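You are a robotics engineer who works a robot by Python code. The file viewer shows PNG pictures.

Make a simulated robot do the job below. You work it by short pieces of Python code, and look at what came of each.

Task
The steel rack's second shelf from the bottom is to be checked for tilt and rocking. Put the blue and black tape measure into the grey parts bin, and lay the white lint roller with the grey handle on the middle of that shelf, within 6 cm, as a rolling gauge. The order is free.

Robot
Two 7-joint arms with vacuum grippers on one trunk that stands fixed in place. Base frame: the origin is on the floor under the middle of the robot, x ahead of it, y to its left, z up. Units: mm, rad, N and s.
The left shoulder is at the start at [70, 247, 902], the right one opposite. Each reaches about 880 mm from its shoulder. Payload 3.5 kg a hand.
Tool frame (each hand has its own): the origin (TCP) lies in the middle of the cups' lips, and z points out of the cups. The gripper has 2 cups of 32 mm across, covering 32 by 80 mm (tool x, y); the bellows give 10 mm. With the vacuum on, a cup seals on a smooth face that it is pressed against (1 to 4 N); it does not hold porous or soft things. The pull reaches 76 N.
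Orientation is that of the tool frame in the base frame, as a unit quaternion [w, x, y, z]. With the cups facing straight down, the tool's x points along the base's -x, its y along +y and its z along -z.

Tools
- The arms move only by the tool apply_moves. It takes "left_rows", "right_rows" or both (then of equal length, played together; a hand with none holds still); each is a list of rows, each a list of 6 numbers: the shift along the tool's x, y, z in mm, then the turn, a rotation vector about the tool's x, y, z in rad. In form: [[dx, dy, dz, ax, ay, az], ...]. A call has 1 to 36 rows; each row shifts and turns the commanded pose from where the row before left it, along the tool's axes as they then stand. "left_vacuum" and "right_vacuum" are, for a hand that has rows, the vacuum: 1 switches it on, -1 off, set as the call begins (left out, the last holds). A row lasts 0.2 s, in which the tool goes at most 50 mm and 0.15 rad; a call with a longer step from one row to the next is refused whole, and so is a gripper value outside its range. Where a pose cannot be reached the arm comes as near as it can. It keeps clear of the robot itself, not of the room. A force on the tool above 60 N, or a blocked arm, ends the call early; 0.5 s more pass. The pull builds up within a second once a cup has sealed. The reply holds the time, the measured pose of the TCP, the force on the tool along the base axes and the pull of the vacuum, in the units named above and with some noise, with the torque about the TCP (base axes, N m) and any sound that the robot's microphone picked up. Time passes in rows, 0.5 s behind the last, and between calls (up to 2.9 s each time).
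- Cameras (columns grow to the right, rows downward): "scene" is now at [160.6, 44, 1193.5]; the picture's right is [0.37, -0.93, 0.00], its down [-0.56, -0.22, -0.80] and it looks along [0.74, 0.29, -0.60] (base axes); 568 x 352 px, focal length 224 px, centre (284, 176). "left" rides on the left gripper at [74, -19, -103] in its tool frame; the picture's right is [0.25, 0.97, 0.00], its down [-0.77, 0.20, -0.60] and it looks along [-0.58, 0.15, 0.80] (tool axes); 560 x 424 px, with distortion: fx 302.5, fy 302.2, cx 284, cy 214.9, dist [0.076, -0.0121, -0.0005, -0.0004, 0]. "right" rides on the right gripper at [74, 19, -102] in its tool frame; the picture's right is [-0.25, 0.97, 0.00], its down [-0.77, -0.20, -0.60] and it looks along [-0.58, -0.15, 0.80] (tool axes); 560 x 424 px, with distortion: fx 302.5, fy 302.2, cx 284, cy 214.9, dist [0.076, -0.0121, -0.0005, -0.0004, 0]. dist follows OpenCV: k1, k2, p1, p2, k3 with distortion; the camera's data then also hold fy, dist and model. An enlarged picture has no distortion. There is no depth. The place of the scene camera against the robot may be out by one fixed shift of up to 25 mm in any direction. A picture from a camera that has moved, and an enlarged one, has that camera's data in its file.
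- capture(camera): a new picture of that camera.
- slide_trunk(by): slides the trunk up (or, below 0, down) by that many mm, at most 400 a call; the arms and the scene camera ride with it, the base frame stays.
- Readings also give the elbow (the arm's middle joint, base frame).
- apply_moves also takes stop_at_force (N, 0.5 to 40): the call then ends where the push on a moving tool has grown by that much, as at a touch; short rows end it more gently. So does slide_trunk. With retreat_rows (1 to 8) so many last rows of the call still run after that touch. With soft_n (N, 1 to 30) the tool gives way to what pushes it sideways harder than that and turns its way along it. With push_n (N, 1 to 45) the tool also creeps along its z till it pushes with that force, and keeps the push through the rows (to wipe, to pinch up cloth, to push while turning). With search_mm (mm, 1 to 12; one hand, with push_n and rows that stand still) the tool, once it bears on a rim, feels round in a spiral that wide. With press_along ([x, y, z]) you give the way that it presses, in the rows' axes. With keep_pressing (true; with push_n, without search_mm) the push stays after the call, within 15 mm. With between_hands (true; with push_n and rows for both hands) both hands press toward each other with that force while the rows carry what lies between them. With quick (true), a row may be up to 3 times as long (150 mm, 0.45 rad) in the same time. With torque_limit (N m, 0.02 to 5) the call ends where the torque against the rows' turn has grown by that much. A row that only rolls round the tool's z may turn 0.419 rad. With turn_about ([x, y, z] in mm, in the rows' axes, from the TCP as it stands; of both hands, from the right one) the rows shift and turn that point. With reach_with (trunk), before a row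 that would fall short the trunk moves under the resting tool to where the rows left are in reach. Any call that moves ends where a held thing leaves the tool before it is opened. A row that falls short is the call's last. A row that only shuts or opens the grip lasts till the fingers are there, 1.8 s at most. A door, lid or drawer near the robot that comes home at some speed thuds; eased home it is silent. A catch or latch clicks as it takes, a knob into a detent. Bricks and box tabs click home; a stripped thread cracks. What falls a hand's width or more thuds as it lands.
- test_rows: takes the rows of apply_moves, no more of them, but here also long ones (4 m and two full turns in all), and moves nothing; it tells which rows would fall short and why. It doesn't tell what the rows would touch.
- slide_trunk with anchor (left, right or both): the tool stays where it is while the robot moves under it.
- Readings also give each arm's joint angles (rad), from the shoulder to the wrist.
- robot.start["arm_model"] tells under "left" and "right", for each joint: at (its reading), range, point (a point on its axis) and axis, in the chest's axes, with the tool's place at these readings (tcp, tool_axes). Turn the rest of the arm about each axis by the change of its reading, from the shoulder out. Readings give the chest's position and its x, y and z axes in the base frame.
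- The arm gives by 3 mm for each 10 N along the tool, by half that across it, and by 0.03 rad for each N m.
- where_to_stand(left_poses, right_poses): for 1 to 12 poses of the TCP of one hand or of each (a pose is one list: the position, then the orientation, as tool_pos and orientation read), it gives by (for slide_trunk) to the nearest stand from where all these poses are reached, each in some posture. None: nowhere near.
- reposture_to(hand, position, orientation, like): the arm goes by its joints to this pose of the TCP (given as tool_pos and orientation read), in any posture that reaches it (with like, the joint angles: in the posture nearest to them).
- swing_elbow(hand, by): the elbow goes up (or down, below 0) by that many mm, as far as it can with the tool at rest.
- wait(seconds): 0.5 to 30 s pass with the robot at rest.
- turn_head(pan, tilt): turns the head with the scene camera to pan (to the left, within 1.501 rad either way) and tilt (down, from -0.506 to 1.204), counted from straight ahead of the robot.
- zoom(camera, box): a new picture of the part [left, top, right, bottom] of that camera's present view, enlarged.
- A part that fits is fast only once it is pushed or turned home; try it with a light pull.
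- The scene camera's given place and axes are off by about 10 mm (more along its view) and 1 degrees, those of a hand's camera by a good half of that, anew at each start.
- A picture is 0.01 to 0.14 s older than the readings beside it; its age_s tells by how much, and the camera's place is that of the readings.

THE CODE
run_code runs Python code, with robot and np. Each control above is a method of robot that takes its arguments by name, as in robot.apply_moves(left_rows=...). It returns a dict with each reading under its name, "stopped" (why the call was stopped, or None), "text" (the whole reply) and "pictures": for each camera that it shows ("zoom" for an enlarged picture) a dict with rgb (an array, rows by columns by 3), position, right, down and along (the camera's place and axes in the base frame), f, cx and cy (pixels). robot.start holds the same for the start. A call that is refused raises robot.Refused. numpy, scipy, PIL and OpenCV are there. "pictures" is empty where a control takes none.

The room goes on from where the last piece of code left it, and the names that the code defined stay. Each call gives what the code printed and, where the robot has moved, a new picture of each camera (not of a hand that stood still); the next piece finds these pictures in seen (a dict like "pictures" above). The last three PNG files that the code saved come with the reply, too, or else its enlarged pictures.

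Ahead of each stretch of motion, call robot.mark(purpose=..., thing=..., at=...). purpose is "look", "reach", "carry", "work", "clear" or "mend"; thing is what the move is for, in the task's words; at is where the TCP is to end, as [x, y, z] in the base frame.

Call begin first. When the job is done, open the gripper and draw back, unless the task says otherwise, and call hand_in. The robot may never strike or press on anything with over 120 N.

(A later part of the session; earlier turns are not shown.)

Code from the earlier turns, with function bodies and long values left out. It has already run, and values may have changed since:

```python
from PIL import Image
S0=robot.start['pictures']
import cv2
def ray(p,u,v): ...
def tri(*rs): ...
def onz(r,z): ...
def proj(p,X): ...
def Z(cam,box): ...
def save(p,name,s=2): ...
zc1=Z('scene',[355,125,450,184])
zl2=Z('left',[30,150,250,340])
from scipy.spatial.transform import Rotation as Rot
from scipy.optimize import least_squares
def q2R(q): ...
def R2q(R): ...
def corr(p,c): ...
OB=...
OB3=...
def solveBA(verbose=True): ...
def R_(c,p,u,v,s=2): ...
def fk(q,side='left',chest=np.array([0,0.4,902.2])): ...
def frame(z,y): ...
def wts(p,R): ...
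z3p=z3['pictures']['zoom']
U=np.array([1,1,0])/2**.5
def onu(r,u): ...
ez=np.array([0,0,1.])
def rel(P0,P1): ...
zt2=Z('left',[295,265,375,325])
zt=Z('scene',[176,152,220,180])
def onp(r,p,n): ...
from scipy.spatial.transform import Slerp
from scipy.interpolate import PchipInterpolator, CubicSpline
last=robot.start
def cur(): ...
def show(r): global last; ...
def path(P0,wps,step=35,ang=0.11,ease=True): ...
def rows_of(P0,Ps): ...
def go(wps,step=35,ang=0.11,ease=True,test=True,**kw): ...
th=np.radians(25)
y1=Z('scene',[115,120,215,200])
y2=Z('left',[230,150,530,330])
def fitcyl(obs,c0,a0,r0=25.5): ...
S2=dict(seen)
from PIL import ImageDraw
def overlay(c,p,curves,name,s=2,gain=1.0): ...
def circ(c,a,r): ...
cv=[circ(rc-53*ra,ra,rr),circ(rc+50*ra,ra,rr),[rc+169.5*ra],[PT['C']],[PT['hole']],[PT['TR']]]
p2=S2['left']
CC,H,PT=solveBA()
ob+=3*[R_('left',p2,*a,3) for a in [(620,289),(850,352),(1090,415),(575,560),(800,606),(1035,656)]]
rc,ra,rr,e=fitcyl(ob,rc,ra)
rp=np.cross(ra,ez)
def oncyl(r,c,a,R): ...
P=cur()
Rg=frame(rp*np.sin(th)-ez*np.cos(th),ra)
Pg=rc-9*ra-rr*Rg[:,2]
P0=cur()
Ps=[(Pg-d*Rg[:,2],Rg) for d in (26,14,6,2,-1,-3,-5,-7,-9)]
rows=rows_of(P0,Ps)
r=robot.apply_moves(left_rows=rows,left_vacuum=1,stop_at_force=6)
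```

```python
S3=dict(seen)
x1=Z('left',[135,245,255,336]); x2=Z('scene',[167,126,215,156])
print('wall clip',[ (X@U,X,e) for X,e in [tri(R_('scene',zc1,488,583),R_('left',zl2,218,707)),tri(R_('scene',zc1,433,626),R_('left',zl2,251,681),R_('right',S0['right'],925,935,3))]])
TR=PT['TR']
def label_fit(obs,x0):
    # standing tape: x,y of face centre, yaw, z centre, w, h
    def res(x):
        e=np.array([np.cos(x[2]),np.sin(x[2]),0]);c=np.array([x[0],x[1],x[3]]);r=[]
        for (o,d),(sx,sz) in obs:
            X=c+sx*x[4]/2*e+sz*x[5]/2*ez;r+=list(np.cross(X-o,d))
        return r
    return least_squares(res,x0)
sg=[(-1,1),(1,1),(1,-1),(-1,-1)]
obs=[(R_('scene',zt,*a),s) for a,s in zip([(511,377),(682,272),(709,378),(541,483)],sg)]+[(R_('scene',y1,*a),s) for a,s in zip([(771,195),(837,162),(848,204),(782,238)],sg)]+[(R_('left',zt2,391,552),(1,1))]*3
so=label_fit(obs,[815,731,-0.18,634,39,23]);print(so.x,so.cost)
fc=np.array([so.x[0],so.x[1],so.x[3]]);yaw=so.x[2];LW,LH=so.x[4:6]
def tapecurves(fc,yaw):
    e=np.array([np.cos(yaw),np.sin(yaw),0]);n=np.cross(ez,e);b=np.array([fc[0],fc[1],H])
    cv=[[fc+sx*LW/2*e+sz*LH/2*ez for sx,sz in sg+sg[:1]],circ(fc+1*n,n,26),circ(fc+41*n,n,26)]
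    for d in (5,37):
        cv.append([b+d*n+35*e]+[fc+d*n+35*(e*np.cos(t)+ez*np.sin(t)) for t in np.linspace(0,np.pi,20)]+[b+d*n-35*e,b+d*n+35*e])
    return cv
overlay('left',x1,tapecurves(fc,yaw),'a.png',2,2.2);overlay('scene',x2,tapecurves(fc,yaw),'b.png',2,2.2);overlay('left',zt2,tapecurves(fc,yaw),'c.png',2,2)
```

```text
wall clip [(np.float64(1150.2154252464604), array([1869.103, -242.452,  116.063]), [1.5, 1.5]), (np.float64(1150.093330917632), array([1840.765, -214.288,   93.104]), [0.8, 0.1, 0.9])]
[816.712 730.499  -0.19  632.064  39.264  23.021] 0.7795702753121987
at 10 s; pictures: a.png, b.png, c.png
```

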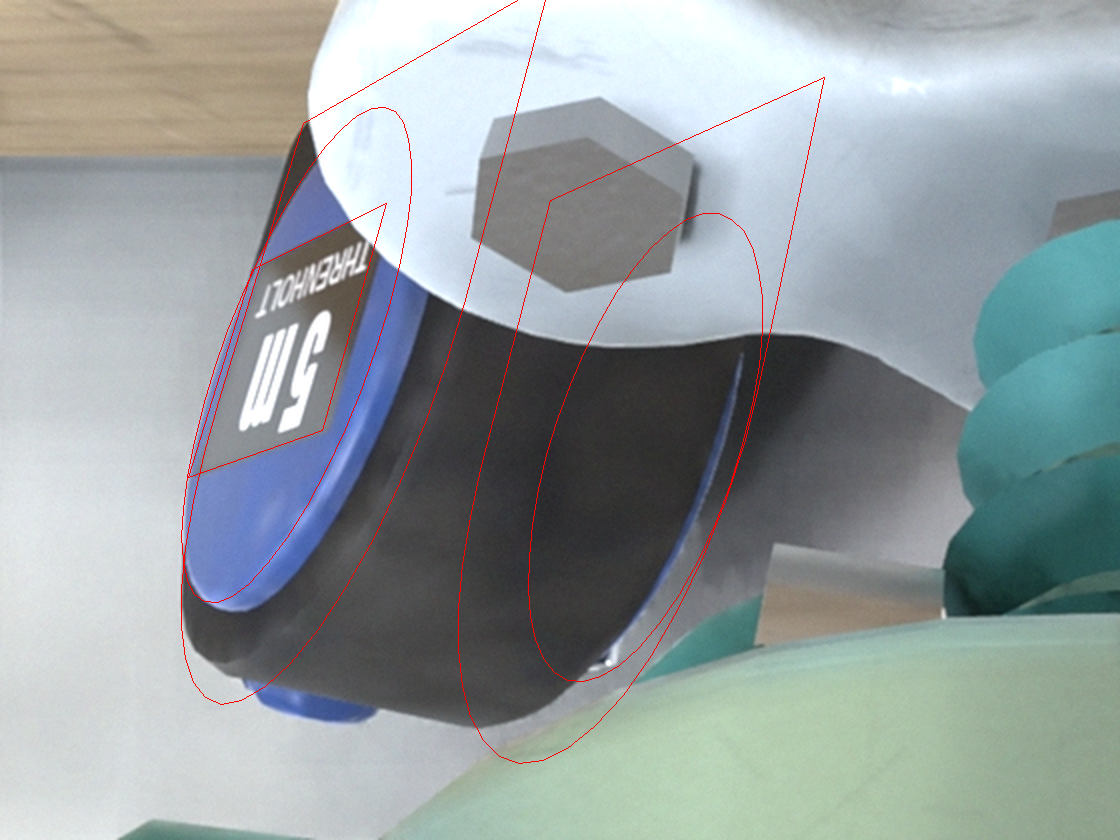

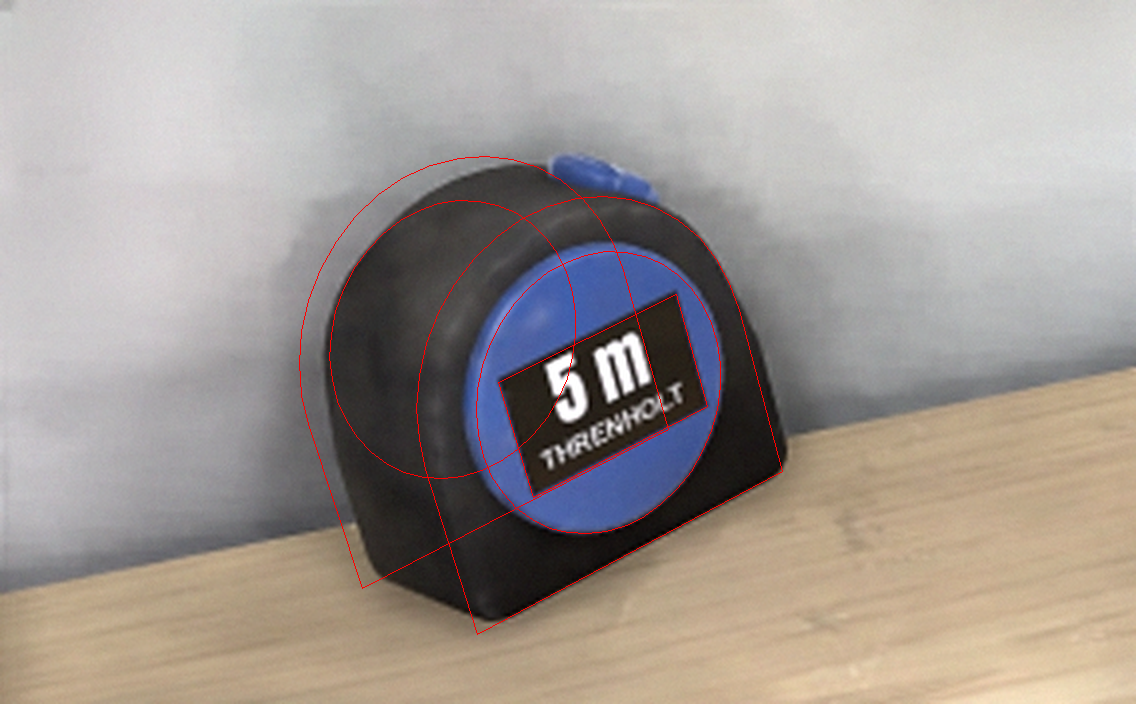

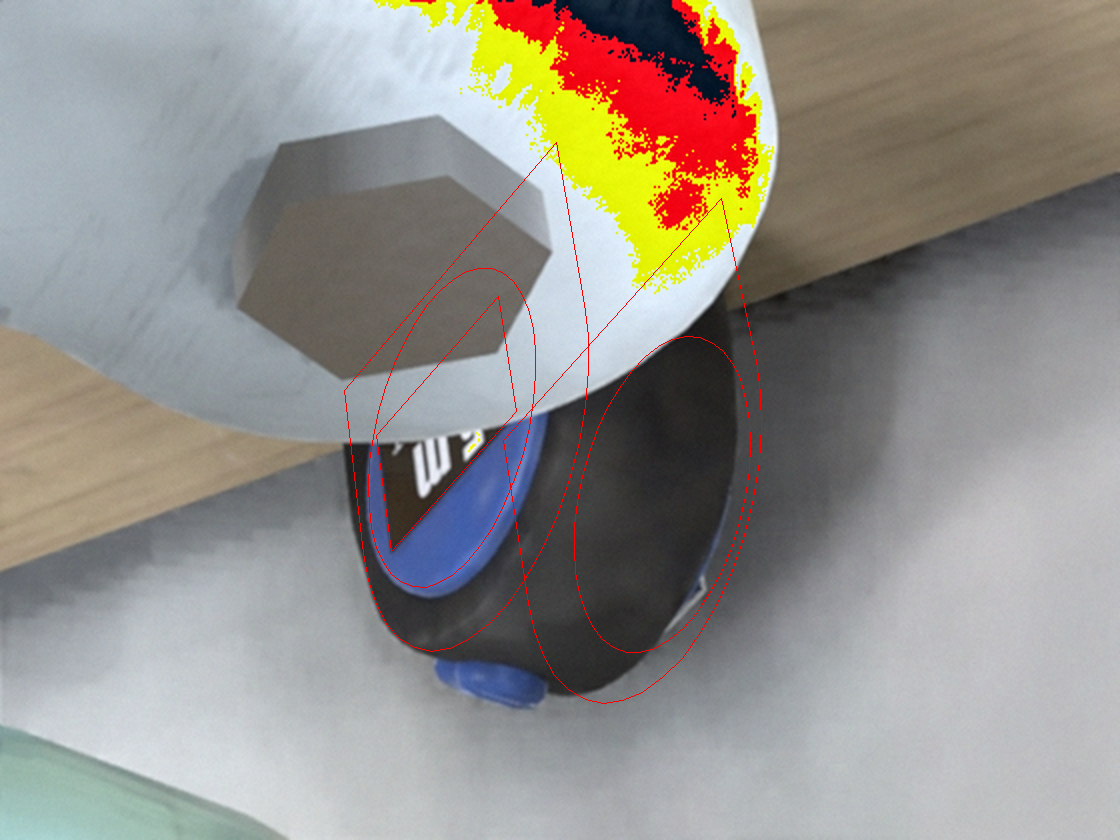

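```python
def EX(phi): return np.array([np.cos(phi),np.sin(phi),0])
def NN(phi): return np.array([-np.sin(phi),np.cos(phi),0])
TIP=np.array([0,163,25.])   # centre of the handle's rounded end, tool frame
def rakeR(phi,al,ps):
    al,ps=np.radians([al,ps]);e,n=EX(phi),NN(phi)
    h=np.cos(al)*n-np.sin(al)*ez;z=np.cos(ps)*e+np.sin(ps)*(np.sin(al)*n+np.cos(al)*ez)
    return frame(z,h)
def rake(T,phi,al,ps):
    R=rakeR(phi,al,ps);return (np.array(T)-R@TIP,R)
binO=np.array([744.4,351.3,H]);bx=np.array([0.960,0.280,0]);by=np.array([-0.280,0.960,0]);binS=np.array([232,149,123.])
def dbin(X):
    X=np.atleast_2d(X)-binO;l=np.stack([X@bx,X@by,X[:,2]],1);return np.linalg.norm(np.maximum(0,np.maximum(-l,l-binS)),axis=1)
cr,cd,ca=np.array([0.25,0.97,0]),np.array([-0.77,0.2,-0.6]),np.array([-0.58,0.15,0.8])
CAM=np.array([np.array([74,-19,-103])+a*cr+b*cd+c*ca for a in(-23,0,23) for b in(-23,0,23) for c in(2,-14,-30)])
def clear(P):
    p,R=P;W=p-190*R[:,2];sh=np.array([69.5,246.5,last['chest position'][2]])
    cam=p+CAM@R.T;rol=np.array([p+R@np.array([0,y,25]) for y in np.linspace(-40,53,8)]);body=np.array([p-R[:,2]*d for d in range(60,200,15)]+[W+(sh-W)*t for t in np.linspace(0,.3,6)])
    return dict(reach=np.linalg.norm(W-sh),cam_shelf=cam[:,2].min()-H,cam_bin=dbin(cam).min(),rol_bin=dbin(rol).min()-26,body_bin=dbin(body).min()-55,body_shelf=body[:,2].min()-H-50,W=W)
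ex,nn=EX(yaw),NN(yaw);b0=np.array([fc[0],fc[1],H])
T0=b0+56*ex+10*nn+25*ez;print(T0,T0@U)
for dphi in (0,8,15):
  for al in (30,40,50):
    for ps in (-15,-5,5):
        c=clear(rake(T0,yaw+np.radians(dphi),al,ps));print(dphi,al,ps,{k:np.round(v).tolist() for k,v in c.items()},proj(corr(S3['scene'],CC['scene']),c['W']).round())
```

```text
[873.592 729.723 623.33 ] 1133.7147594250425
0 30 -15 {'reach': 710.0, 'cam_shelf': 44.0, 'cam_bin': 54.0, 'rol_bin': -4.0, 'body_bin': 45.0, 'body_shelf': 76.0, 'W': [648.0, 658.0, 753.0]} [167. 137.]
0 30 -5 {'reach': 694.0, 'cam_shelf': 21.0, 'cam_bin': 39.0, 'rol_bin': -4.0, 'body_bin': 39.0, 'body_shelf': 63.0, 'W': [638.0, 641.0, 721.0]} [172. 148.]
0 30 5 {'reach': 685.0, 'cam_shelf': -0.0, 'cam_bin': 21.0, 'rol_bin': -4.0, 'body_bin': 33.0, 'body_shelf': 40.0, 'W': [635.0, 622.0, 689.0]} [178. 158.]
0 40 -15 {'reach': 728.0, 'cam_shelf': 76.0, 'cam_bin': 65.0, 'rol_bin': 25.0, 'body_bin': 64.0, 'body_shelf': 97.0, 'W': [653.0, 682.0, 771.0]} [160. 130.]
0 40 -5 {'reach': 707.0, 'cam_shelf': 55.0, 'cam_bin': 48.0, 'rol_bin': 25.0, 'body_bin': 56.0, 'body_shelf': 85.0, 'W': [642.0, 659.0, 742.0]} [166. 140.]
0 40 5 {'reach': 691.0, 'cam_shelf': 37.0, 'cam_bin': 26.0, 'rol_bin': 25.0, 'body_bin': 46.0, 'body_shelf': 65.0, 'W': [637.0, 636.0, 714.0]} [173. 150.]
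0 50 -15 {'reach': 748.0, 'cam_shelf': 106.0, 'cam_bin': 87.0, 'rol_bin': 58.0, 'body_bin': 88.0, 'body_shelf': 114.0, 'W': [658.0, 708.0, 784.0]} [154. 124.]
0 50 -5 {'reach': 722.0, 'cam_shelf': 88.0, 'cam_bin': 61.0, 'rol_bin': 58.0, 'body_bin': 77.0, 'body_shelf': 105.0, 'W': [646.0, 681.0, 760.0]} [160. 134.]
0 50 5 {'reach': 702.0, 'cam_shelf': 73.0, 'cam_bin': 36.0, 'rol_bin': 58.0, 'body_bin': 66.0, 'body_shelf': 88.0, 'W': [641.0, 653.0, 736.0]} [168. 143.]
8 30 -15 {'reach': 703.0, 'cam_shelf': 44.0, 'cam_bin': 25.0, 'rol_bin': -13.0, 'body_bin': 27.0, 'body_shelf': 76.0, 'W': [660.0, 627.0, 753.0]} [177. 137.]
8 30 -5 {'reach': 689.0, 'cam_shelf': 21.0, 'cam_bin': 9.0, 'rol_bin': -13.0, 'body_bin': 21.0, 'body_shelf': 63.0, 'W': [653.0, 609.0, 721.0]} [182. 147.]
8 30 5 {'reach': 682.0, 'cam_shelf': -0.0, 'cam_bin': 0.0, 'rol_bin': -13.0, 'body_bin': 14.0, 'body_shelf': 40.0, 'W': [652.0, 590.0, 689.0]} [189. 157.]
8 40 -15 {'reach': 717.0, 'cam_shelf': 76.0, 'cam_bin': 37.0, 'rol_bin': 19.0, 'body_bin': 48.0, 'body_shelf': 97.0, 'W': [662.0, 651.0, 771.0]} [170. 130.]
8 40 -5 {'reach': 699.0, 'cam_shelf': 55.0, 'cam_bin': 17.0, 'rol_bin': 19.0, 'body_bin': 38.0, 'body_shelf': 85.0, 'W': [654.0, 628.0, 742.0]} [176. 140.]
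8 40 5 {'reach': 687.0, 'cam_shelf': 37.0, 'cam_bin': 0.0, 'rol_bin': 19.0, 'body_bin': 28.0, 'body_shelf': 65.0, 'W': [653.0, 604.0, 714.0]} [184. 149.]
8 50 -15 {'reach': 734.0, 'cam_shelf': 106.0, 'cam_bin': 60.0, 'rol_bin': 53.0, 'body_bin': 74.0, 'body_shelf': 114.0, 'W': [663.0, 678.0, 784.0]} [162. 125.]
8 50 -5 {'reach': 711.0, 'cam_shelf': 88.0, 'cam_bin': 32.0, 'rol_bin': 53.0, 'body_bin': 62.0, 'body_shelf': 105.0, 'W': [655.0, 650.0, 760.0]} [169. 134.]
8 50 5 {'reach': 695.0, 'cam_shelf': 73.0, 'cam_bin': 8.0, 'rol_bin': 53.0, 'body_bin': 49.0, 'body_shelf': 88.0, 'W': [654.0, 622.0, 736.0]} [178. 142.]
15 30 -15 {'reach': 702.0, 'cam_shelf': 44.0, 'cam_bin': 0.0, 'rol_bin': -19.0, 'body_bin': 13.0, 'body_shelf': 76.0, 'W': [675.0, 602.0, 753.0]} [186. 136.]
15 30 -5 {'reach': 690.0, 'cam_shelf': 21.0, 'cam_bin': 0.0, 'rol_bin': -19.0, 'body_bin': 7.0, 'body_shelf': 63.0, 'W': [669.0, 583.0, 721.0]} [192. 146.]
15 30 5 {'reach': 686.0, 'cam_shelf': -0.0, 'cam_bin': 0.0, 'rol_bin': -19.0, 'body_bin': -1.0, 'body_shelf': 40.0, 'W': [671.0, 564.0, 689.0]} [199. 155.]
15 40 -15 {'reach': 713.0, 'cam_shelf': 76.0, 'cam_bin': 12.0, 'rol_bin': 16.0, 'body_bin': 35.0, 'body_shelf': 97.0, 'W': [673.0, 626.0, 771.0]} [178. 130.]
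15 40 -5 {'reach': 697.0, 'cam_shelf': 55.0, 'cam_bin': 0.0, 'rol_bin': 16.0, 'body_bin': 25.0, 'body_shelf': 85.0, 'W': [668.0, 602.0, 742.0]} [186. 140.]
15 40 5 {'reach': 688.0, 'cam_shelf': 37.0, 'cam_bin': 0.0, 'rol_bin': 16.0, 'body_bin': 14.0, 'body_shelf': 65.0, 'W': [670.0, 578.0, 714.0]} [194. 148.]
15 50 -15 {'reach': 726.0, 'cam_shelf': 106.0, 'cam_bin': 38.0, 'rol_bin': 50.0, 'body_bin': 62.0, 'body_shelf': 114.0, 'W': [671.0, 653.0, 784.0]} [170. 125.]
15 50 -5 {'reach': 707.0, 'cam_shelf': 88.0, 'cam_bin': 10.0, 'rol_bin': 50.0, 'body_bin': 49.0, 'body_shelf': 105.0, 'W': [666.0, 624.0, 760.0]} [178. 134.]
15 50 5 {'reach': 694.0, 'cam_shelf': 73.0, 'cam_bin': 0.0, 'rol_bin': 50.0, 'body_bin': 36.0, 'body_shelf': 88.0, 'W': [668.0, 596.0, 736.0]} [188. 142.]
at 10 s; pictures: none, as the robot has not moved
```

```python
out=[]
for dphi in (-10,-5,0,5,10,15,25):
  for al in range(40,95,5):
    for ps in range(-5,40,3):
        c=clear(rake(T0,yaw+np.radians(dphi),al,ps));m=min(c['cam_shelf'],c['cam_bin'],c['rol_bin'],c['body_bin'],c['body_shelf'])
        if c['reach']<688 and m>22: out.append((dphi,al,ps,{k:np.round(v).tolist() for k,v in c.items()},proj(corr(S3['scene'],CC['scene']),c['W']).round()))
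for o in out[::max(1,len(out)//45)]: print(*o)
x3=Z('scene',[60,95,190,176]);P=cur()
overlay('scene',x3,[[P[0]+P[1]@c] for c in CAM]+[circ(P[0]-190*P[1][:,2],P[0]-190*P[1][:,2]-x3['position'],55)],'a.png',2,1.5)
```

```text
-10 50 25 {'reach': 688.0, 'cam_shelf': 50.0, 'cam_bin': 25.0, 'rol_bin': 68.0, 'body_bin': 64.0, 'body_shelf': 40.0, 'W': [629.0, 636.0, 690.0]} [174. 157.]
-10 55 28 {'reach': 688.0, 'cam_shelf': 68.0, 'cam_bin': 23.0, 'rol_bin': 82.0, 'body_bin': 69.0, 'body_shelf': 49.0, 'W': [633.0, 633.0, 699.0]} [174. 155.]
at 10 s; pictures: a.png
```

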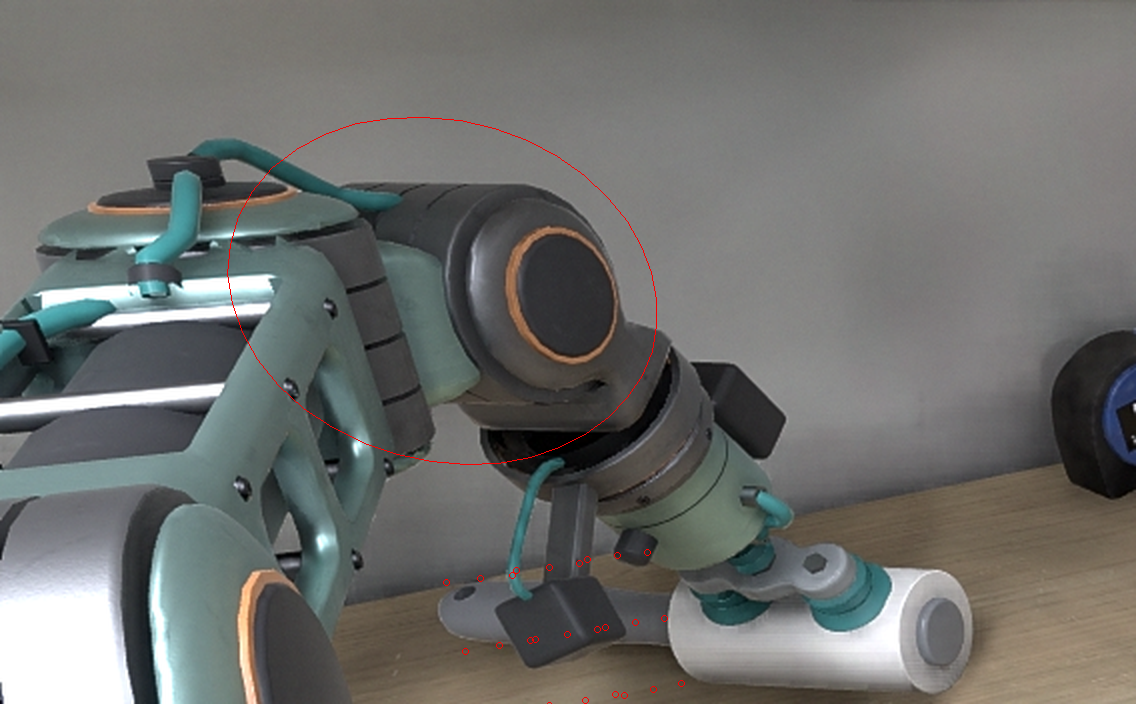

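```python
CAM=np.array([np.array([74,-19,-103])+a*cr+b*cd+c*ca for a in(-14,0,14) for b in(-14,0,14) for c in(2,-13,-28)])
# handle profile: distance back from TIP centre -> radius
hs=np.arange(0,100,2.);hr=np.interp(hs,[0,6,14,26,40,60,80,100],[9.3,10.2,10.9,11.4,11.6,10.8,9.8,10])
def sim(Ts,phis,als,c,ph,mu,rho):
    c=np.array(c,float);out=[]
    for T,f,al in zip(Ts,phis,als):
        pts=T[:2]-np.outer(hs*np.cos(np.radians(al)),NN(f)[:2])
        v=np.zeros(2) if not out else T[:2]-Tp[:2];Tp=T
        for it in range(3):
            R=np.array([[np.cos(ph),-np.sin(ph)],[np.sin(ph),np.cos(ph)]]);l=(pts-c)@R
            q=np.clip(l,[-30,-12.5],[30,12.5]);d=l-q;dn=np.linalg.norm(d,axis=1)+1e-9;pen=hr+4.5-dn;i=pen.argmax()
            if pen[i]<=1e-3: break
            n=-R@(d[i]/dn[i]);rr_=R@q[i]-4.5*n;t=np.array([-n[1],n[0]]);pr=np.array([-rr_[1],rr_[0]])
            M=np.eye(2)+np.outer(pr,pr)/rho**2
            dv=pen[i]*n+((v@t) if it==0 else 0)*t;fo=np.linalg.solve(M,dv)
            if abs(fo@t)>mu*(fo@n): fo=n+mu*np.sign(fo@t)*t;fo*=pen[i]/max(n@M@fo,0.2)
            c+=fo;ph+=(pr@fo)/rho**2
        out.append((c[0],c[1],np.degrees(ph)))
    return np.array(out)
def dense(keys):
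    K=np.array([list(k[0])+[k[1],k[2]] for k in keys]);s=np.r_[0,np.cumsum(np.linalg.norm(np.diff(K[:,:3],axis=0),axis=1))]
    D=PchipInterpolator(s,K)(np.arange(0,s[-1],0.5));return D[:,:3],D[:,3],D[:,4]
def L(e,n,z=22): return b0+e*ex+n*nn+z*ez
c0=(b0+1.5*ex+19.5*nn)[:2]
cands={'straight':[(L(55,14),yaw,40),(L(46,21),yaw,40),(L(-40,21),yaw,40)],
'slant':[(L(55,14),yaw,40),(L(46,21),yaw,40),(L(20,32),yaw,40),(L(-40,34),yaw,40)],
'slant2':[(L(55,14),yaw,40),(L(46,21),yaw,40),(L(25,36),yaw,40),(L(-40,44),yaw,40)],
'reseat':[(L(55,14),yaw,40),(L(46,21),yaw,40),(L(20,24),yaw,40),(L(24,32),yaw,40),(L(20,40),yaw,40),(L(-40,40),yaw,40)]}
for k,keys in cands.items():
    D=dense(keys);print(k,'umax',(D[0]@U).max())
    for dn in (-5,0,5):
        s=''
        for mu in (0.3,0.9):
            for rho in (22,33):
                o=sim(*D,c0+dn*nn[:2],yaw,mu,rho)[-1];dd=o[:2]-b0[:2];s+=' (%4.0f %4.0f %4.0f)'%(dd@ex[:2],dd@nn[:2],o[2]-np.degrees(yaw))
        print('  ',dn,s)
for al,ps in ((40,8),(40,12),(45,12),(45,16)): print(al,ps,{k:np.round(v).tolist() for k,v in clear(rake(L(55,14,24),yaw,al,ps)).items()})
```

```text
straight umax 1137.6237768863832
   -5  ( -84   24  -14) ( -84   23  -12) ( -84   24  -14) ( -84   23  -12)
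   0  ( -82   34  -24) ( -82   31  -18) ( -82   35  -25) ( -82   31  -18)
   5  ( -76   46  -38) ( -79   40  -26) ( -76   46  -38) ( -79   40  -26)
slant umax 1137.264922171046
   -5  ( -85   29   -7) ( -85   28   -7) ( -84   35  -10) ( -84   34   -9)
   0  ( -84   39  -14) ( -84   38  -12) ( -83   42  -14) ( -83   40  -12)
   5  ( -81   49  -19) ( -82   46  -15) ( -81   49  -19) ( -82   47  -15)
slant2 umax 1138.6720109568503
   -5  ( -85   30   -3) ( -85   31   -4) ( -87   33   10) ( -86   38    1)
   0  ( -85   39   -7) ( -85   38   -6) ( -87   38    8) ( -85   43    1)
   5  ( -83   49  -11) ( -84   47  -10) ( -86   44    7) ( -85   48   -1)
reseat umax 1138.3797182449337
   -5  ( -85   21   -3) ( -85   20   -3) ( -85   22   -3) ( -85   21   -3)
   0  ( -85   27   -5) ( -85   26   -4) ( -85   28   -6) ( -85   27   -4)
   5  ( -85   35   -9) ( -85   33   -7) ( -84   36   -9) ( -85   34   -8)
40 8 {'reach': 690.0, 'cam_shelf': 42.0, 'cam_bin': 36.0, 'rol_bin': 28.0, 'body_bin': 48.0, 'body_shelf': 55.0, 'W': [637.0, 633.0, 704.0]}
40 12 {'reach': 687.0, 'cam_shelf': 36.0, 'cam_bin': 27.0, 'rol_bin': 28.0, 'body_bin': 44.0, 'body_shelf': 44.0, 'W': [638.0, 623.0, 693.0]}
45 12 {'reach': 690.0, 'cam_shelf': 55.0, 'cam_bin': 30.0, 'rol_bin': 44.0, 'body_bin': 51.0, 'body_shelf': 57.0, 'W': [639.0, 629.0, 706.0]}
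45 16 {'reach': 686.0, 'cam_shelf': 49.0, 'cam_bin': 21.0, 'rol_bin': 44.0, 'body_bin': 47.0, 'body_shelf': 46.0, 'W': [641.0, 619.0, 696.0]}
at 10 s; pictures: none, as the robot has not moved
```

```python
tape=dict(c=b0+1.5*ex+19.5*nn,yaw=yaw)
def dtape(X):
    X=np.atleast_2d(X)-tape['c'];l=np.stack([abs(X@EX(tape['yaw']))-35,abs(X@NN(tape['yaw']))-20,X[:,2]-71],1);return np.linalg.norm(np.maximum(0,l),axis=1)
ys=np.r_[np.linspace(-40,50,8),np.linspace(65,163,10)];rs_=np.where(ys<60,27,13)
def clear2(P):
    c=clear(P);pts=np.array([P[0]+P[1]@np.array([0,y,25]) for y in ys]);cam=P[0]+CAM@P[1].T
    c['rol_tape']=(dtape(pts)-rs_).min();c['cam_tape']=dtape(cam).min();c['rol_shelf']=(pts[:,2]-rs_-H).min();c['u']=(pts@U+rs_).max();del c['W']
    return {k:int(round(v)) for k,v in c.items()}
def W2P(W,R): return (np.array(W)+190*R[:,2],R)
def P2W(P): return P[0]-190*P[1][:,2]
AL,PS=42,12
P0=cur();Pa=rake(L(57,8,92),yaw,AL,PS);W0,W1=P2W(P0),P2W(Pa);sl=Slerp([0,1],Rot.from_matrix([P0[1],Pa[1]]))
wps=[W2P(W0+np.array([-8,-8,32]),P0[1])]
for t in (0.25,0.5,0.75): wps.append(W2P(W0+(W1-W0)*t+np.array([-8,-8,48])*(1-t**2),sl(t).as_matrix()))
wps.append(Pa)
Ps=path(P0,wps,35,0.11)
for P in Ps: print(P[0].round(),clear2(P))
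Pb=rake(L(55,13,24),yaw,AL,PS)
print(clear2(Pb));print(robot.test_rows(left_rows=rows_of(P0,Ps+path(Pa,[Pb],20)))['text'])
```

```text
[612. 742. 664.] {'reach': 667, 'cam_shelf': 113, 'cam_bin': 264, 'rol_bin': 196, 'body_bin': 212, 'body_shelf': 70, 'rol_tape': 127, 'cam_tape': 274, 'rol_shelf': 16, 'u': 1061}
[614. 732. 685.] {'reach': 659, 'cam_shelf': 129, 'cam_bin': 259, 'rol_bin': 186, 'body_bin': 205, 'body_shelf': 90, 'rol_tape': 126, 'cam_tape': 282, 'rol_shelf': 36, 'u': 1055}
[636. 718. 696.] {'reach': 658, 'cam_shelf': 130, 'cam_bin': 236, 'rol_bin': 165, 'body_bin': 187, 'body_shelf': 98, 'rol_tape': 107, 'cam_tape': 271, 'rol_shelf': 44, 'u': 1061}
[666. 702. 704.] {'reach': 662, 'cam_shelf': 127, 'cam_bin': 207, 'rol_bin': 141, 'body_bin': 166, 'body_shelf': 102, 'rol_tape': 81, 'cam_tape': 253, 'rol_shelf': 45, 'u': 1072}
[691. 689. 712.] {'reach': 664, 'cam_shelf': 125, 'cam_bin': 181, 'rol_bin': 120, 'body_bin': 149, 'body_shelf': 107, 'rol_tape': 60, 'cam_tape': 237, 'rol_shelf': 44, 'u': 1081}
[712. 677. 720.] {'reach': 664, 'cam_shelf': 123, 'cam_bin': 159, 'rol_bin': 103, 'body_bin': 135, 'body_shelf': 111, 'rol_tape': 41, 'cam_tape': 223, 'rol_shelf': 44, 'u': 1089}
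[732. 665. 728.] {'reach': 665, 'cam_shelf': 121, 'cam_bin': 138, 'rol_bin': 86, 'body_bin': 122, 'body_shelf': 114, 'rol_tape': 29, 'cam_tape': 211, 'rol_shelf': 43, 'u': 1096}
[750. 655. 736.] {'reach': 665, 'cam_shelf': 119, 'cam_bin': 118, 'rol_bin': 73, 'body_bin': 110, 'body_shelf': 117, 'rol_tape': 20, 'cam_tape': 202, 'rol_shelf': 44, 'u': 1103}
[766. 646. 745.] {'reach': 667, 'cam_shelf': 116, 'cam_bin': 100, 'rol_bin': 65, 'body_bin': 99, 'body_shelf': 121, 'rol_tape': 3, 'cam_tape': 195, 'rol_shelf': 47, 'u': 1111}
[781. 637. 755.] {'reach': 668, 'cam_shelf': 114, 'cam_bin': 84, 'rol_bin': 61, 'body_bin': 90, 'body_shelf': 125, 'rol_tape': -13, 'cam_tape': 191, 'rol_shelf': 51, 'u': 1118}
[795. 629. 765.] {'reach': 670, 'cam_shelf': 113, 'cam_bin': 69, 'rol_bin': 62, 'body_bin': 81, 'body_shelf': 128, 'rol_tape': -13, 'cam_tape': 188, 'rol_shelf': 56, 'u': 1125}
[806. 623. 774.] {'reach': 672, 'cam_shelf': 112, 'cam_bin': 54, 'rol_bin': 66, 'body_bin': 74, 'body_shelf': 131, 'rol_tape': -9, 'cam_tape': 186, 'rol_shelf': 62, 'u': 1131}
[815. 617. 783.] {'reach': 675, 'cam_shelf': 111, 'cam_bin': 41, 'rol_bin': 71, 'body_bin': 68, 'body_shelf': 132, 'rol_tape': -3, 'cam_tape': 186, 'rol_shelf': 68, 'u': 1137}
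[823. 612. 791.] {'reach': 679, 'cam_shelf': 111, 'cam_bin': 30, 'rol_bin': 75, 'body_bin': 63, 'body_shelf': 123, 'rol_tape': 8, 'cam_tape': 188, 'rol_shelf': 75, 'u': 1143}
[827. 610. 796.] {'reach': 681, 'cam_shelf': 111, 'cam_bin': 25, 'rol_bin': 77, 'body_bin': 61, 'body_shelf': 117, 'rol_tape': 16, 'cam_tape': 189, 'rol_shelf': 79, 'u': 1146}
{'reach': 687, 'cam_shelf': 43, 'cam_bin': 27, 'rol_bin': 34, 'body_bin': 46, 'body_shelf': 49, 'rol_tape': 5, 'cam_tape': 174, 'rol_shelf': 11, 'u': 1149}
every row is in reach
at 10 s; pictures: scene
```

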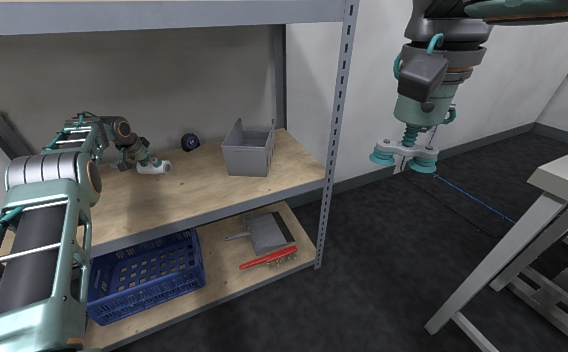

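```python
Pa=rake(L(59,8,88),yaw,AL,PS-1);W1=P2W(Pa);sl=Slerp([0,1],Rot.from_matrix([P0[1],Pa[1]]))
wps=[W2P(W0+np.array([-8,-8,32]),P0[1])]
for t,up in ((0.25,72),(0.5,80),(0.75,62),(0.92,34)): wps.append(W2P(W0+(W1-W0)*t+np.array([-0.1,-0.1,1])*up,sl(t).as_matrix()))
wps.append(Pa)
Ps=path(P0,wps,35,0.11);cs=[clear2(P) for P in Ps]
mins={k:(min(c[k] for c in cs),max(c[k] for c in cs)) for k in cs[0]};print(mins,[c['rol_tape'] for c in cs])
if min(c['rol_tape'] for c in cs[:-2])>22 and mins['reach'][1]<688:
    robot.mark(purpose='reach',thing='blue and black tape measure, with the lint roller handle',at=[float(x) for x in Pb[0]])
    r=go(wps)
    x4=Z('scene',[150,95,260,163]);P=cur()
    overlay('scene',x4,[[P[0]+P[1]@TIP],[P[0]+P[1]@np.array([0,175,25])],circ(P[0]+P[1]@np.array([0,-47,25]),P[1][:,1],25.6)]+tapecurves(fc,yaw)[:1],'a.png',2,1.6)
```

```text
{'reach': (659, 683), 'cam_shelf': (109, 162), 'cam_bin': (25, 264), 'rol_bin': (74, 196), 'body_bin': (59, 212), 'body_shelf': (69, 168), 'rol_tape': (15, 127), 'cam_tape': (187, 283), 'rol_shelf': (15, 96), 'u': (1055, 1147)} [127, 127, 108, 85, 69, 58, 56, 46, 30, 23, 25, 25, 24, 19, 15]
t 10.4 stop stopped in row 3 (left hand): the held thing left the tool; the commanded pose is now the measured one pos [626.8, 726.1, 697.3] F [0.2, 0.2, 0.9] T [-0.03, 0.04, -0.01] pull 0.0 
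 q [2.196, 0.721, -0.55, 0.677, -0.642, -0.813, 0.028] elb [292.5, 495.8, 904.3] chest [-0.3, 0.4, 776.2] []
at 10 s; pictures: scene, left, a.png
```

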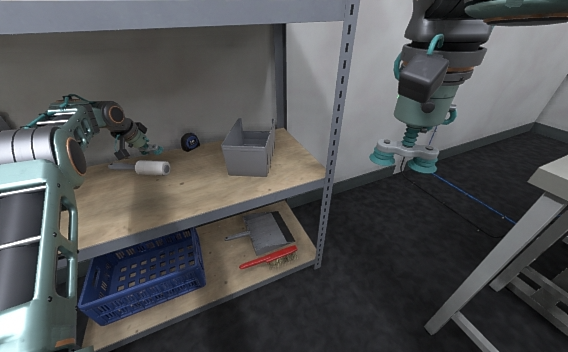

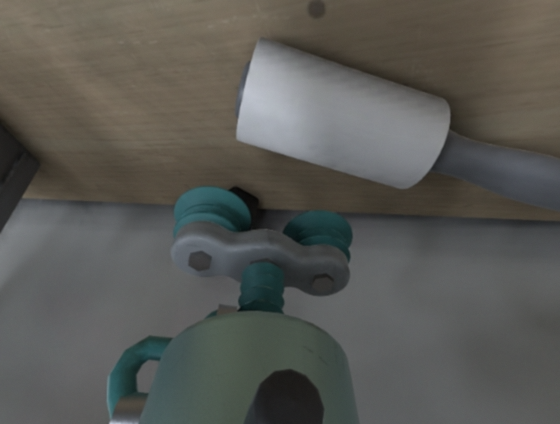

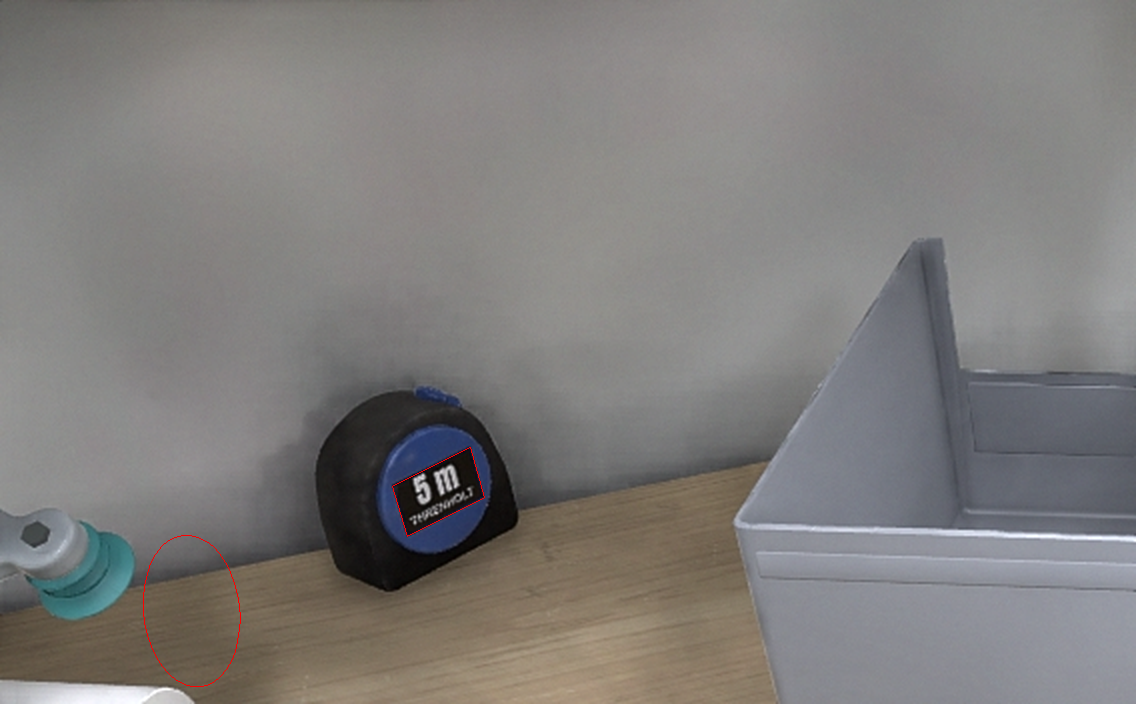

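```python
print(r['text'])
S4=dict(seen)
cv=[circ(rc-54*ra,ra,rr),circ(rc+46*ra,ra,rr),[rc+168*ra],[PT['C']],[PT['hole']]]
x5=Z('scene',[100,135,180,185])
overlay('left',S4['left'],cv,'a.png',3,1.3);overlay('scene',x5,cv,'b.png',2,1.3);overlay('left',S3['left'],cv,'c.png',3,1.3)
```

```text
t: 10.4
left_tool_pos: [626.8, 726.1, 697.3]
left_orientation: [0.26, -0.139, 0.955, 0.002]
left_contact_force: [0.2, 0.2, 0.9]
left_wrist_torque: [-0.03, 0.04, -0.01]
left_pull: 0.0
left_joint angles: [2.196, 0.721, -0.55, 0.677, -0.642, -0.813, 0.028]
left_elbow: [292.5, 495.8, 904.3]
right_tool_pos: [458.7, 6.2, 917.0]
right_orientation: [0.0, 0.001, 1.0, 0.0]
right_contact_force: [-0.7, 0.6, 0.3]
right_wrist_torque: [-0.02, 0.02, -0.02]
right_pull: 0.0
right_joint angles: [2.892, -0.147, 0.639, 1.388, 0.321, -1.463, 0.333]
right_elbow: [182.8, -175.7, 1109.0]
left joints allow a turn about the tool's z of: [3.316, -4.363]
trunk travel left (down, up): [-272.0, 568.0]
chest position: [-0.3, 0.4, 776.2]
chest axes: [[1.0, 0.0, -0.0005], [0.0, 1.0, -0.0006], [0.0005, 0.0006, 1.0]]
head pan, tilt: [0.377, 0.649]
stopped in row 3 (left hand): the held thing left the tool; the commanded pose is now the measured one
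at 10 s; pictures: a.png, b.png, c.png
```

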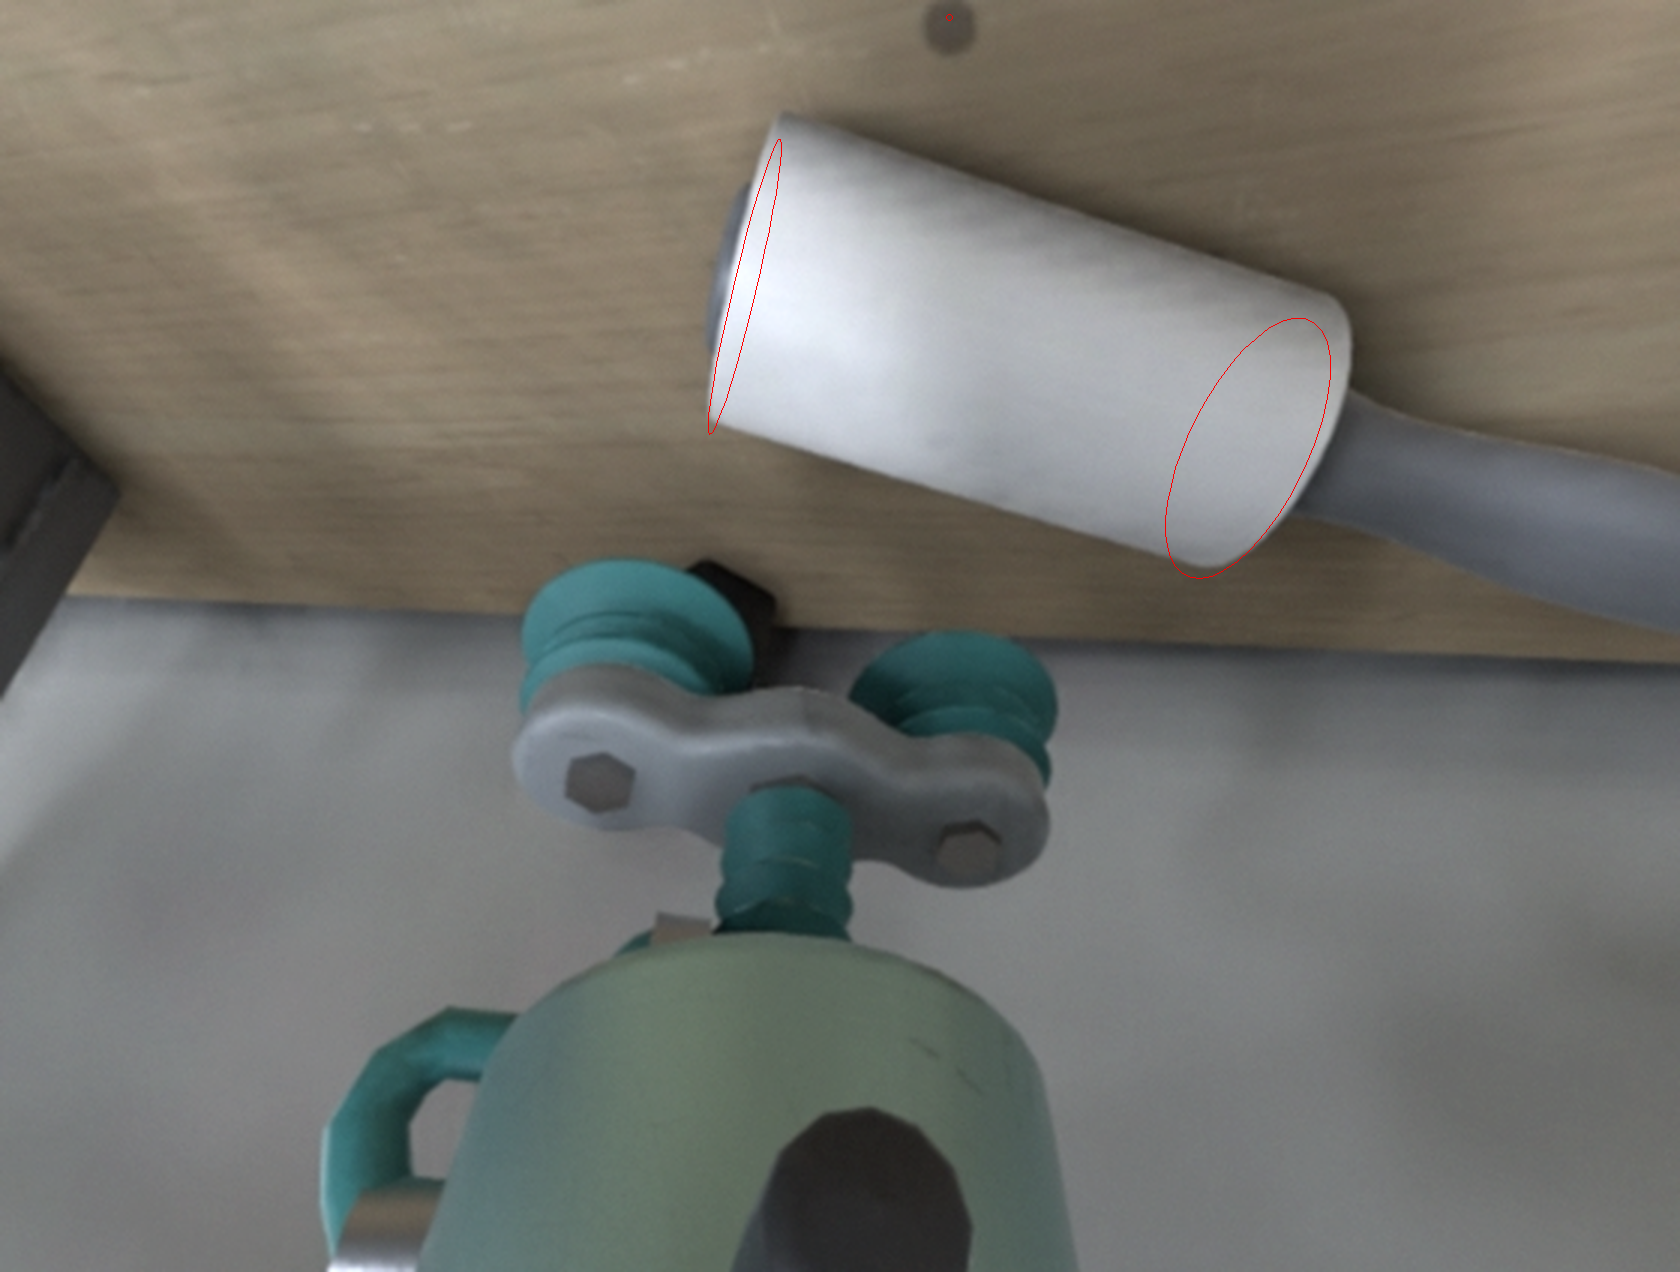

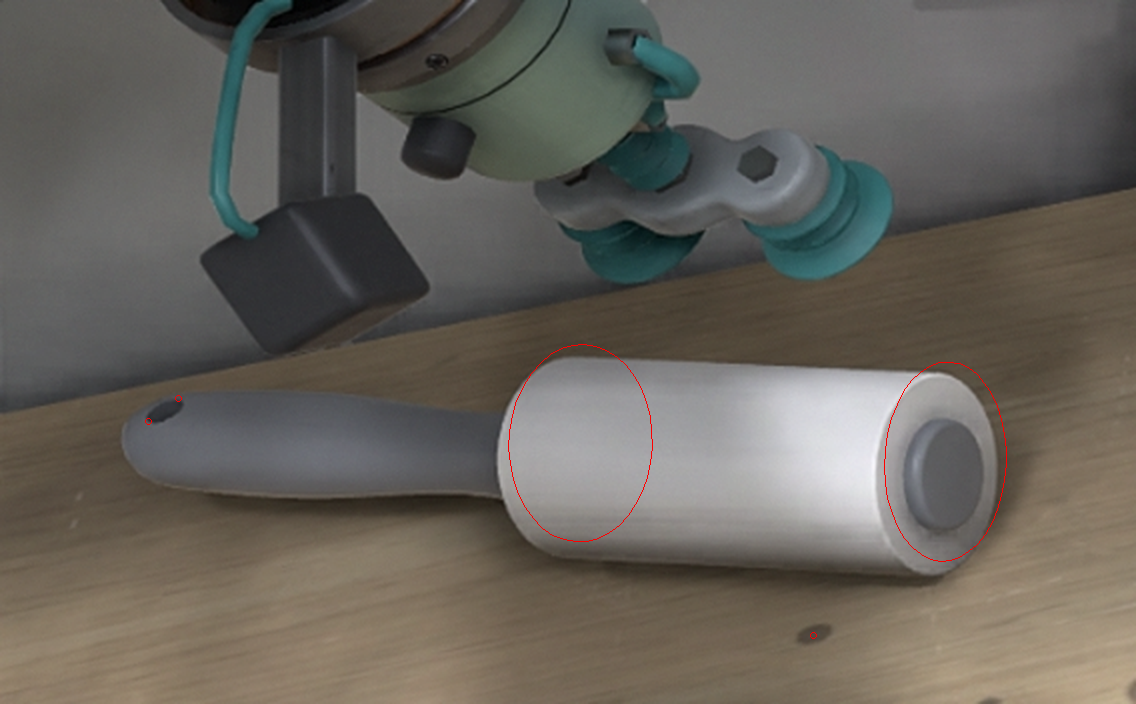

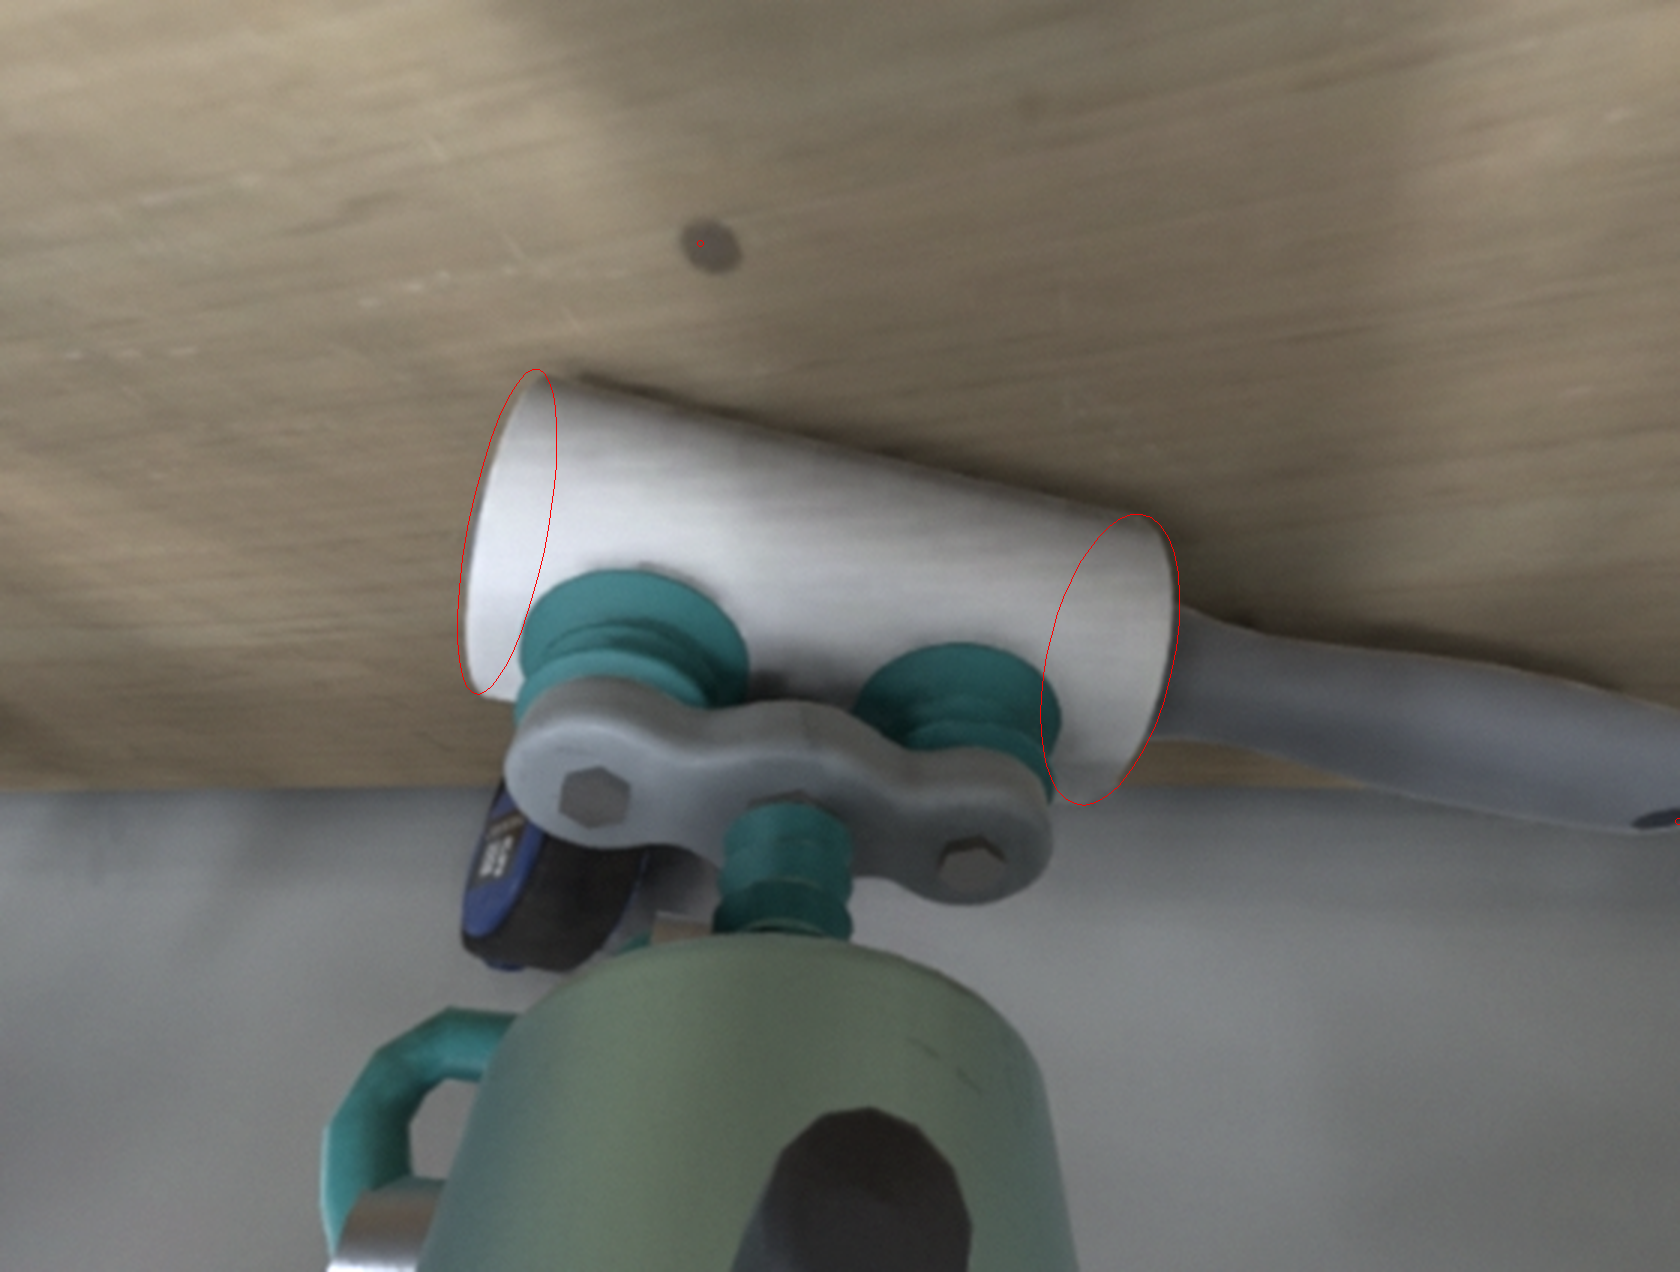

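```python
p4=robot.capture(camera='left')['pictures']['left']
print('still',np.abs(cv2.GaussianBlur(p4['rgb'],(5,5),0).astype(float)-cv2.GaussianBlur(S4['left']['rgb'],(5,5),0)).max())
p4=S4['left']
ob=[R_('scene',x5,*a) for a in [(580,357),(920,373),(570,558),(920,575)]]+2*[R_('left',p4,*a,3) for a in [(800,116),(1060,205),(1315,291),(725,425),(950,491),(1190,563)]]
rc2,ra2,rr2,e=fitcyl(ob,rc,ra);print(rc2,ra2,rr2,e)
ends=[(oncyl(R_('left',p4,*a,3),rc2,ra2,rr2)-rc2)@ra2 for a in [(735,260),(1335,440)]];print(ends)
dC=PT['C']-onz(R_('left',p4,949,27,3),H);print('knot offset',dC)
rcm=rc2+np.mean(ends)*ra2;print(rcm)
```

```text
still 11.0
[620.493 752.917 623.58 ] [-0.271  0.963  0.   ] 25.991553994394707 [-0.296 -0.513  0.382  0.227 -0.186  0.135 -0.174  0.24  -0.07   0.248
 -0.186  0.135 -0.174  0.24  -0.07   0.248 -0.371]
[np.float64(-54.24186558845713), np.float64(46.537126274080755)]
knot offset [-1.086 -0.717  0.   ]
[621.536 749.209 623.58 ]
at 10 s; pictures: none, as the robot has not moved
```

```python
ra=ra2;rp=np.cross(ra,ez);th=np.radians(24)
Rg=frame(rp*np.sin(th)-ez*np.cos(th),ra);Pg=rcm-5*ra-25.7*Rg[:,2]
robot.mark(purpose='mend',thing='white lint roller with the grey handle',at=[float(x) for x in Pg])
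P0=cur()
r=go([(Pg-28*Rg[:,2],Rg),(Pg-9*Rg[:,2],Rg)],step=20,left_vacuum=1)
P0=cur();Ps=[(Pg-d*Rg[:,2],Rg) for d in (4,0,-2,-4,-6,-8,-10)]
r=robot.apply_moves(left_rows=rows_of(P0,Ps),left_vacuum=1,stop_at_force=8);show(r);print(Rg.T@(cur()[0]-Pg))
Pgrip=cur()
if r['left_pull']>60:
    up=(ez-Rg[:,2]);up/=np.linalg.norm(up)
    Ps=[(Pgrip[0]+d*up,Pgrip[1]) for d in (0.5,2,4,7,11,16,22,27,30,30,30)]
    r=robot.apply_moves(left_rows=rows_of(Pgrip,Ps),left_vacuum=1);show(r)
```

```text
t 11.8 stop None pos [608.0, 739.3, 657.2] F [-0.1, 1.2, -0.1] T [0.05, 0.02, 0.0] pull 0.1 
 q [2.11, 0.73, -0.564, 0.644, -0.618, -0.853, -0.007] elb [303.8, 497.4, 883.8] chest [-0.5, 0.2, 776.3] []
t 13.6 stop None pos [616.0, 743.2, 639.6] F [-1.4, -1.0, 6.1] T [-0.01, 0.02, 0.01] pull 0.0 
 q [2.018, 0.763, -0.464, 0.546, -0.581, -0.887, -0.023] elb [305.1, 503.9, 859.2] chest [0.3, 0.2, 776.3] []
[-0.161  0.714  8.235]
at 14 s; pictures: scene, left
```

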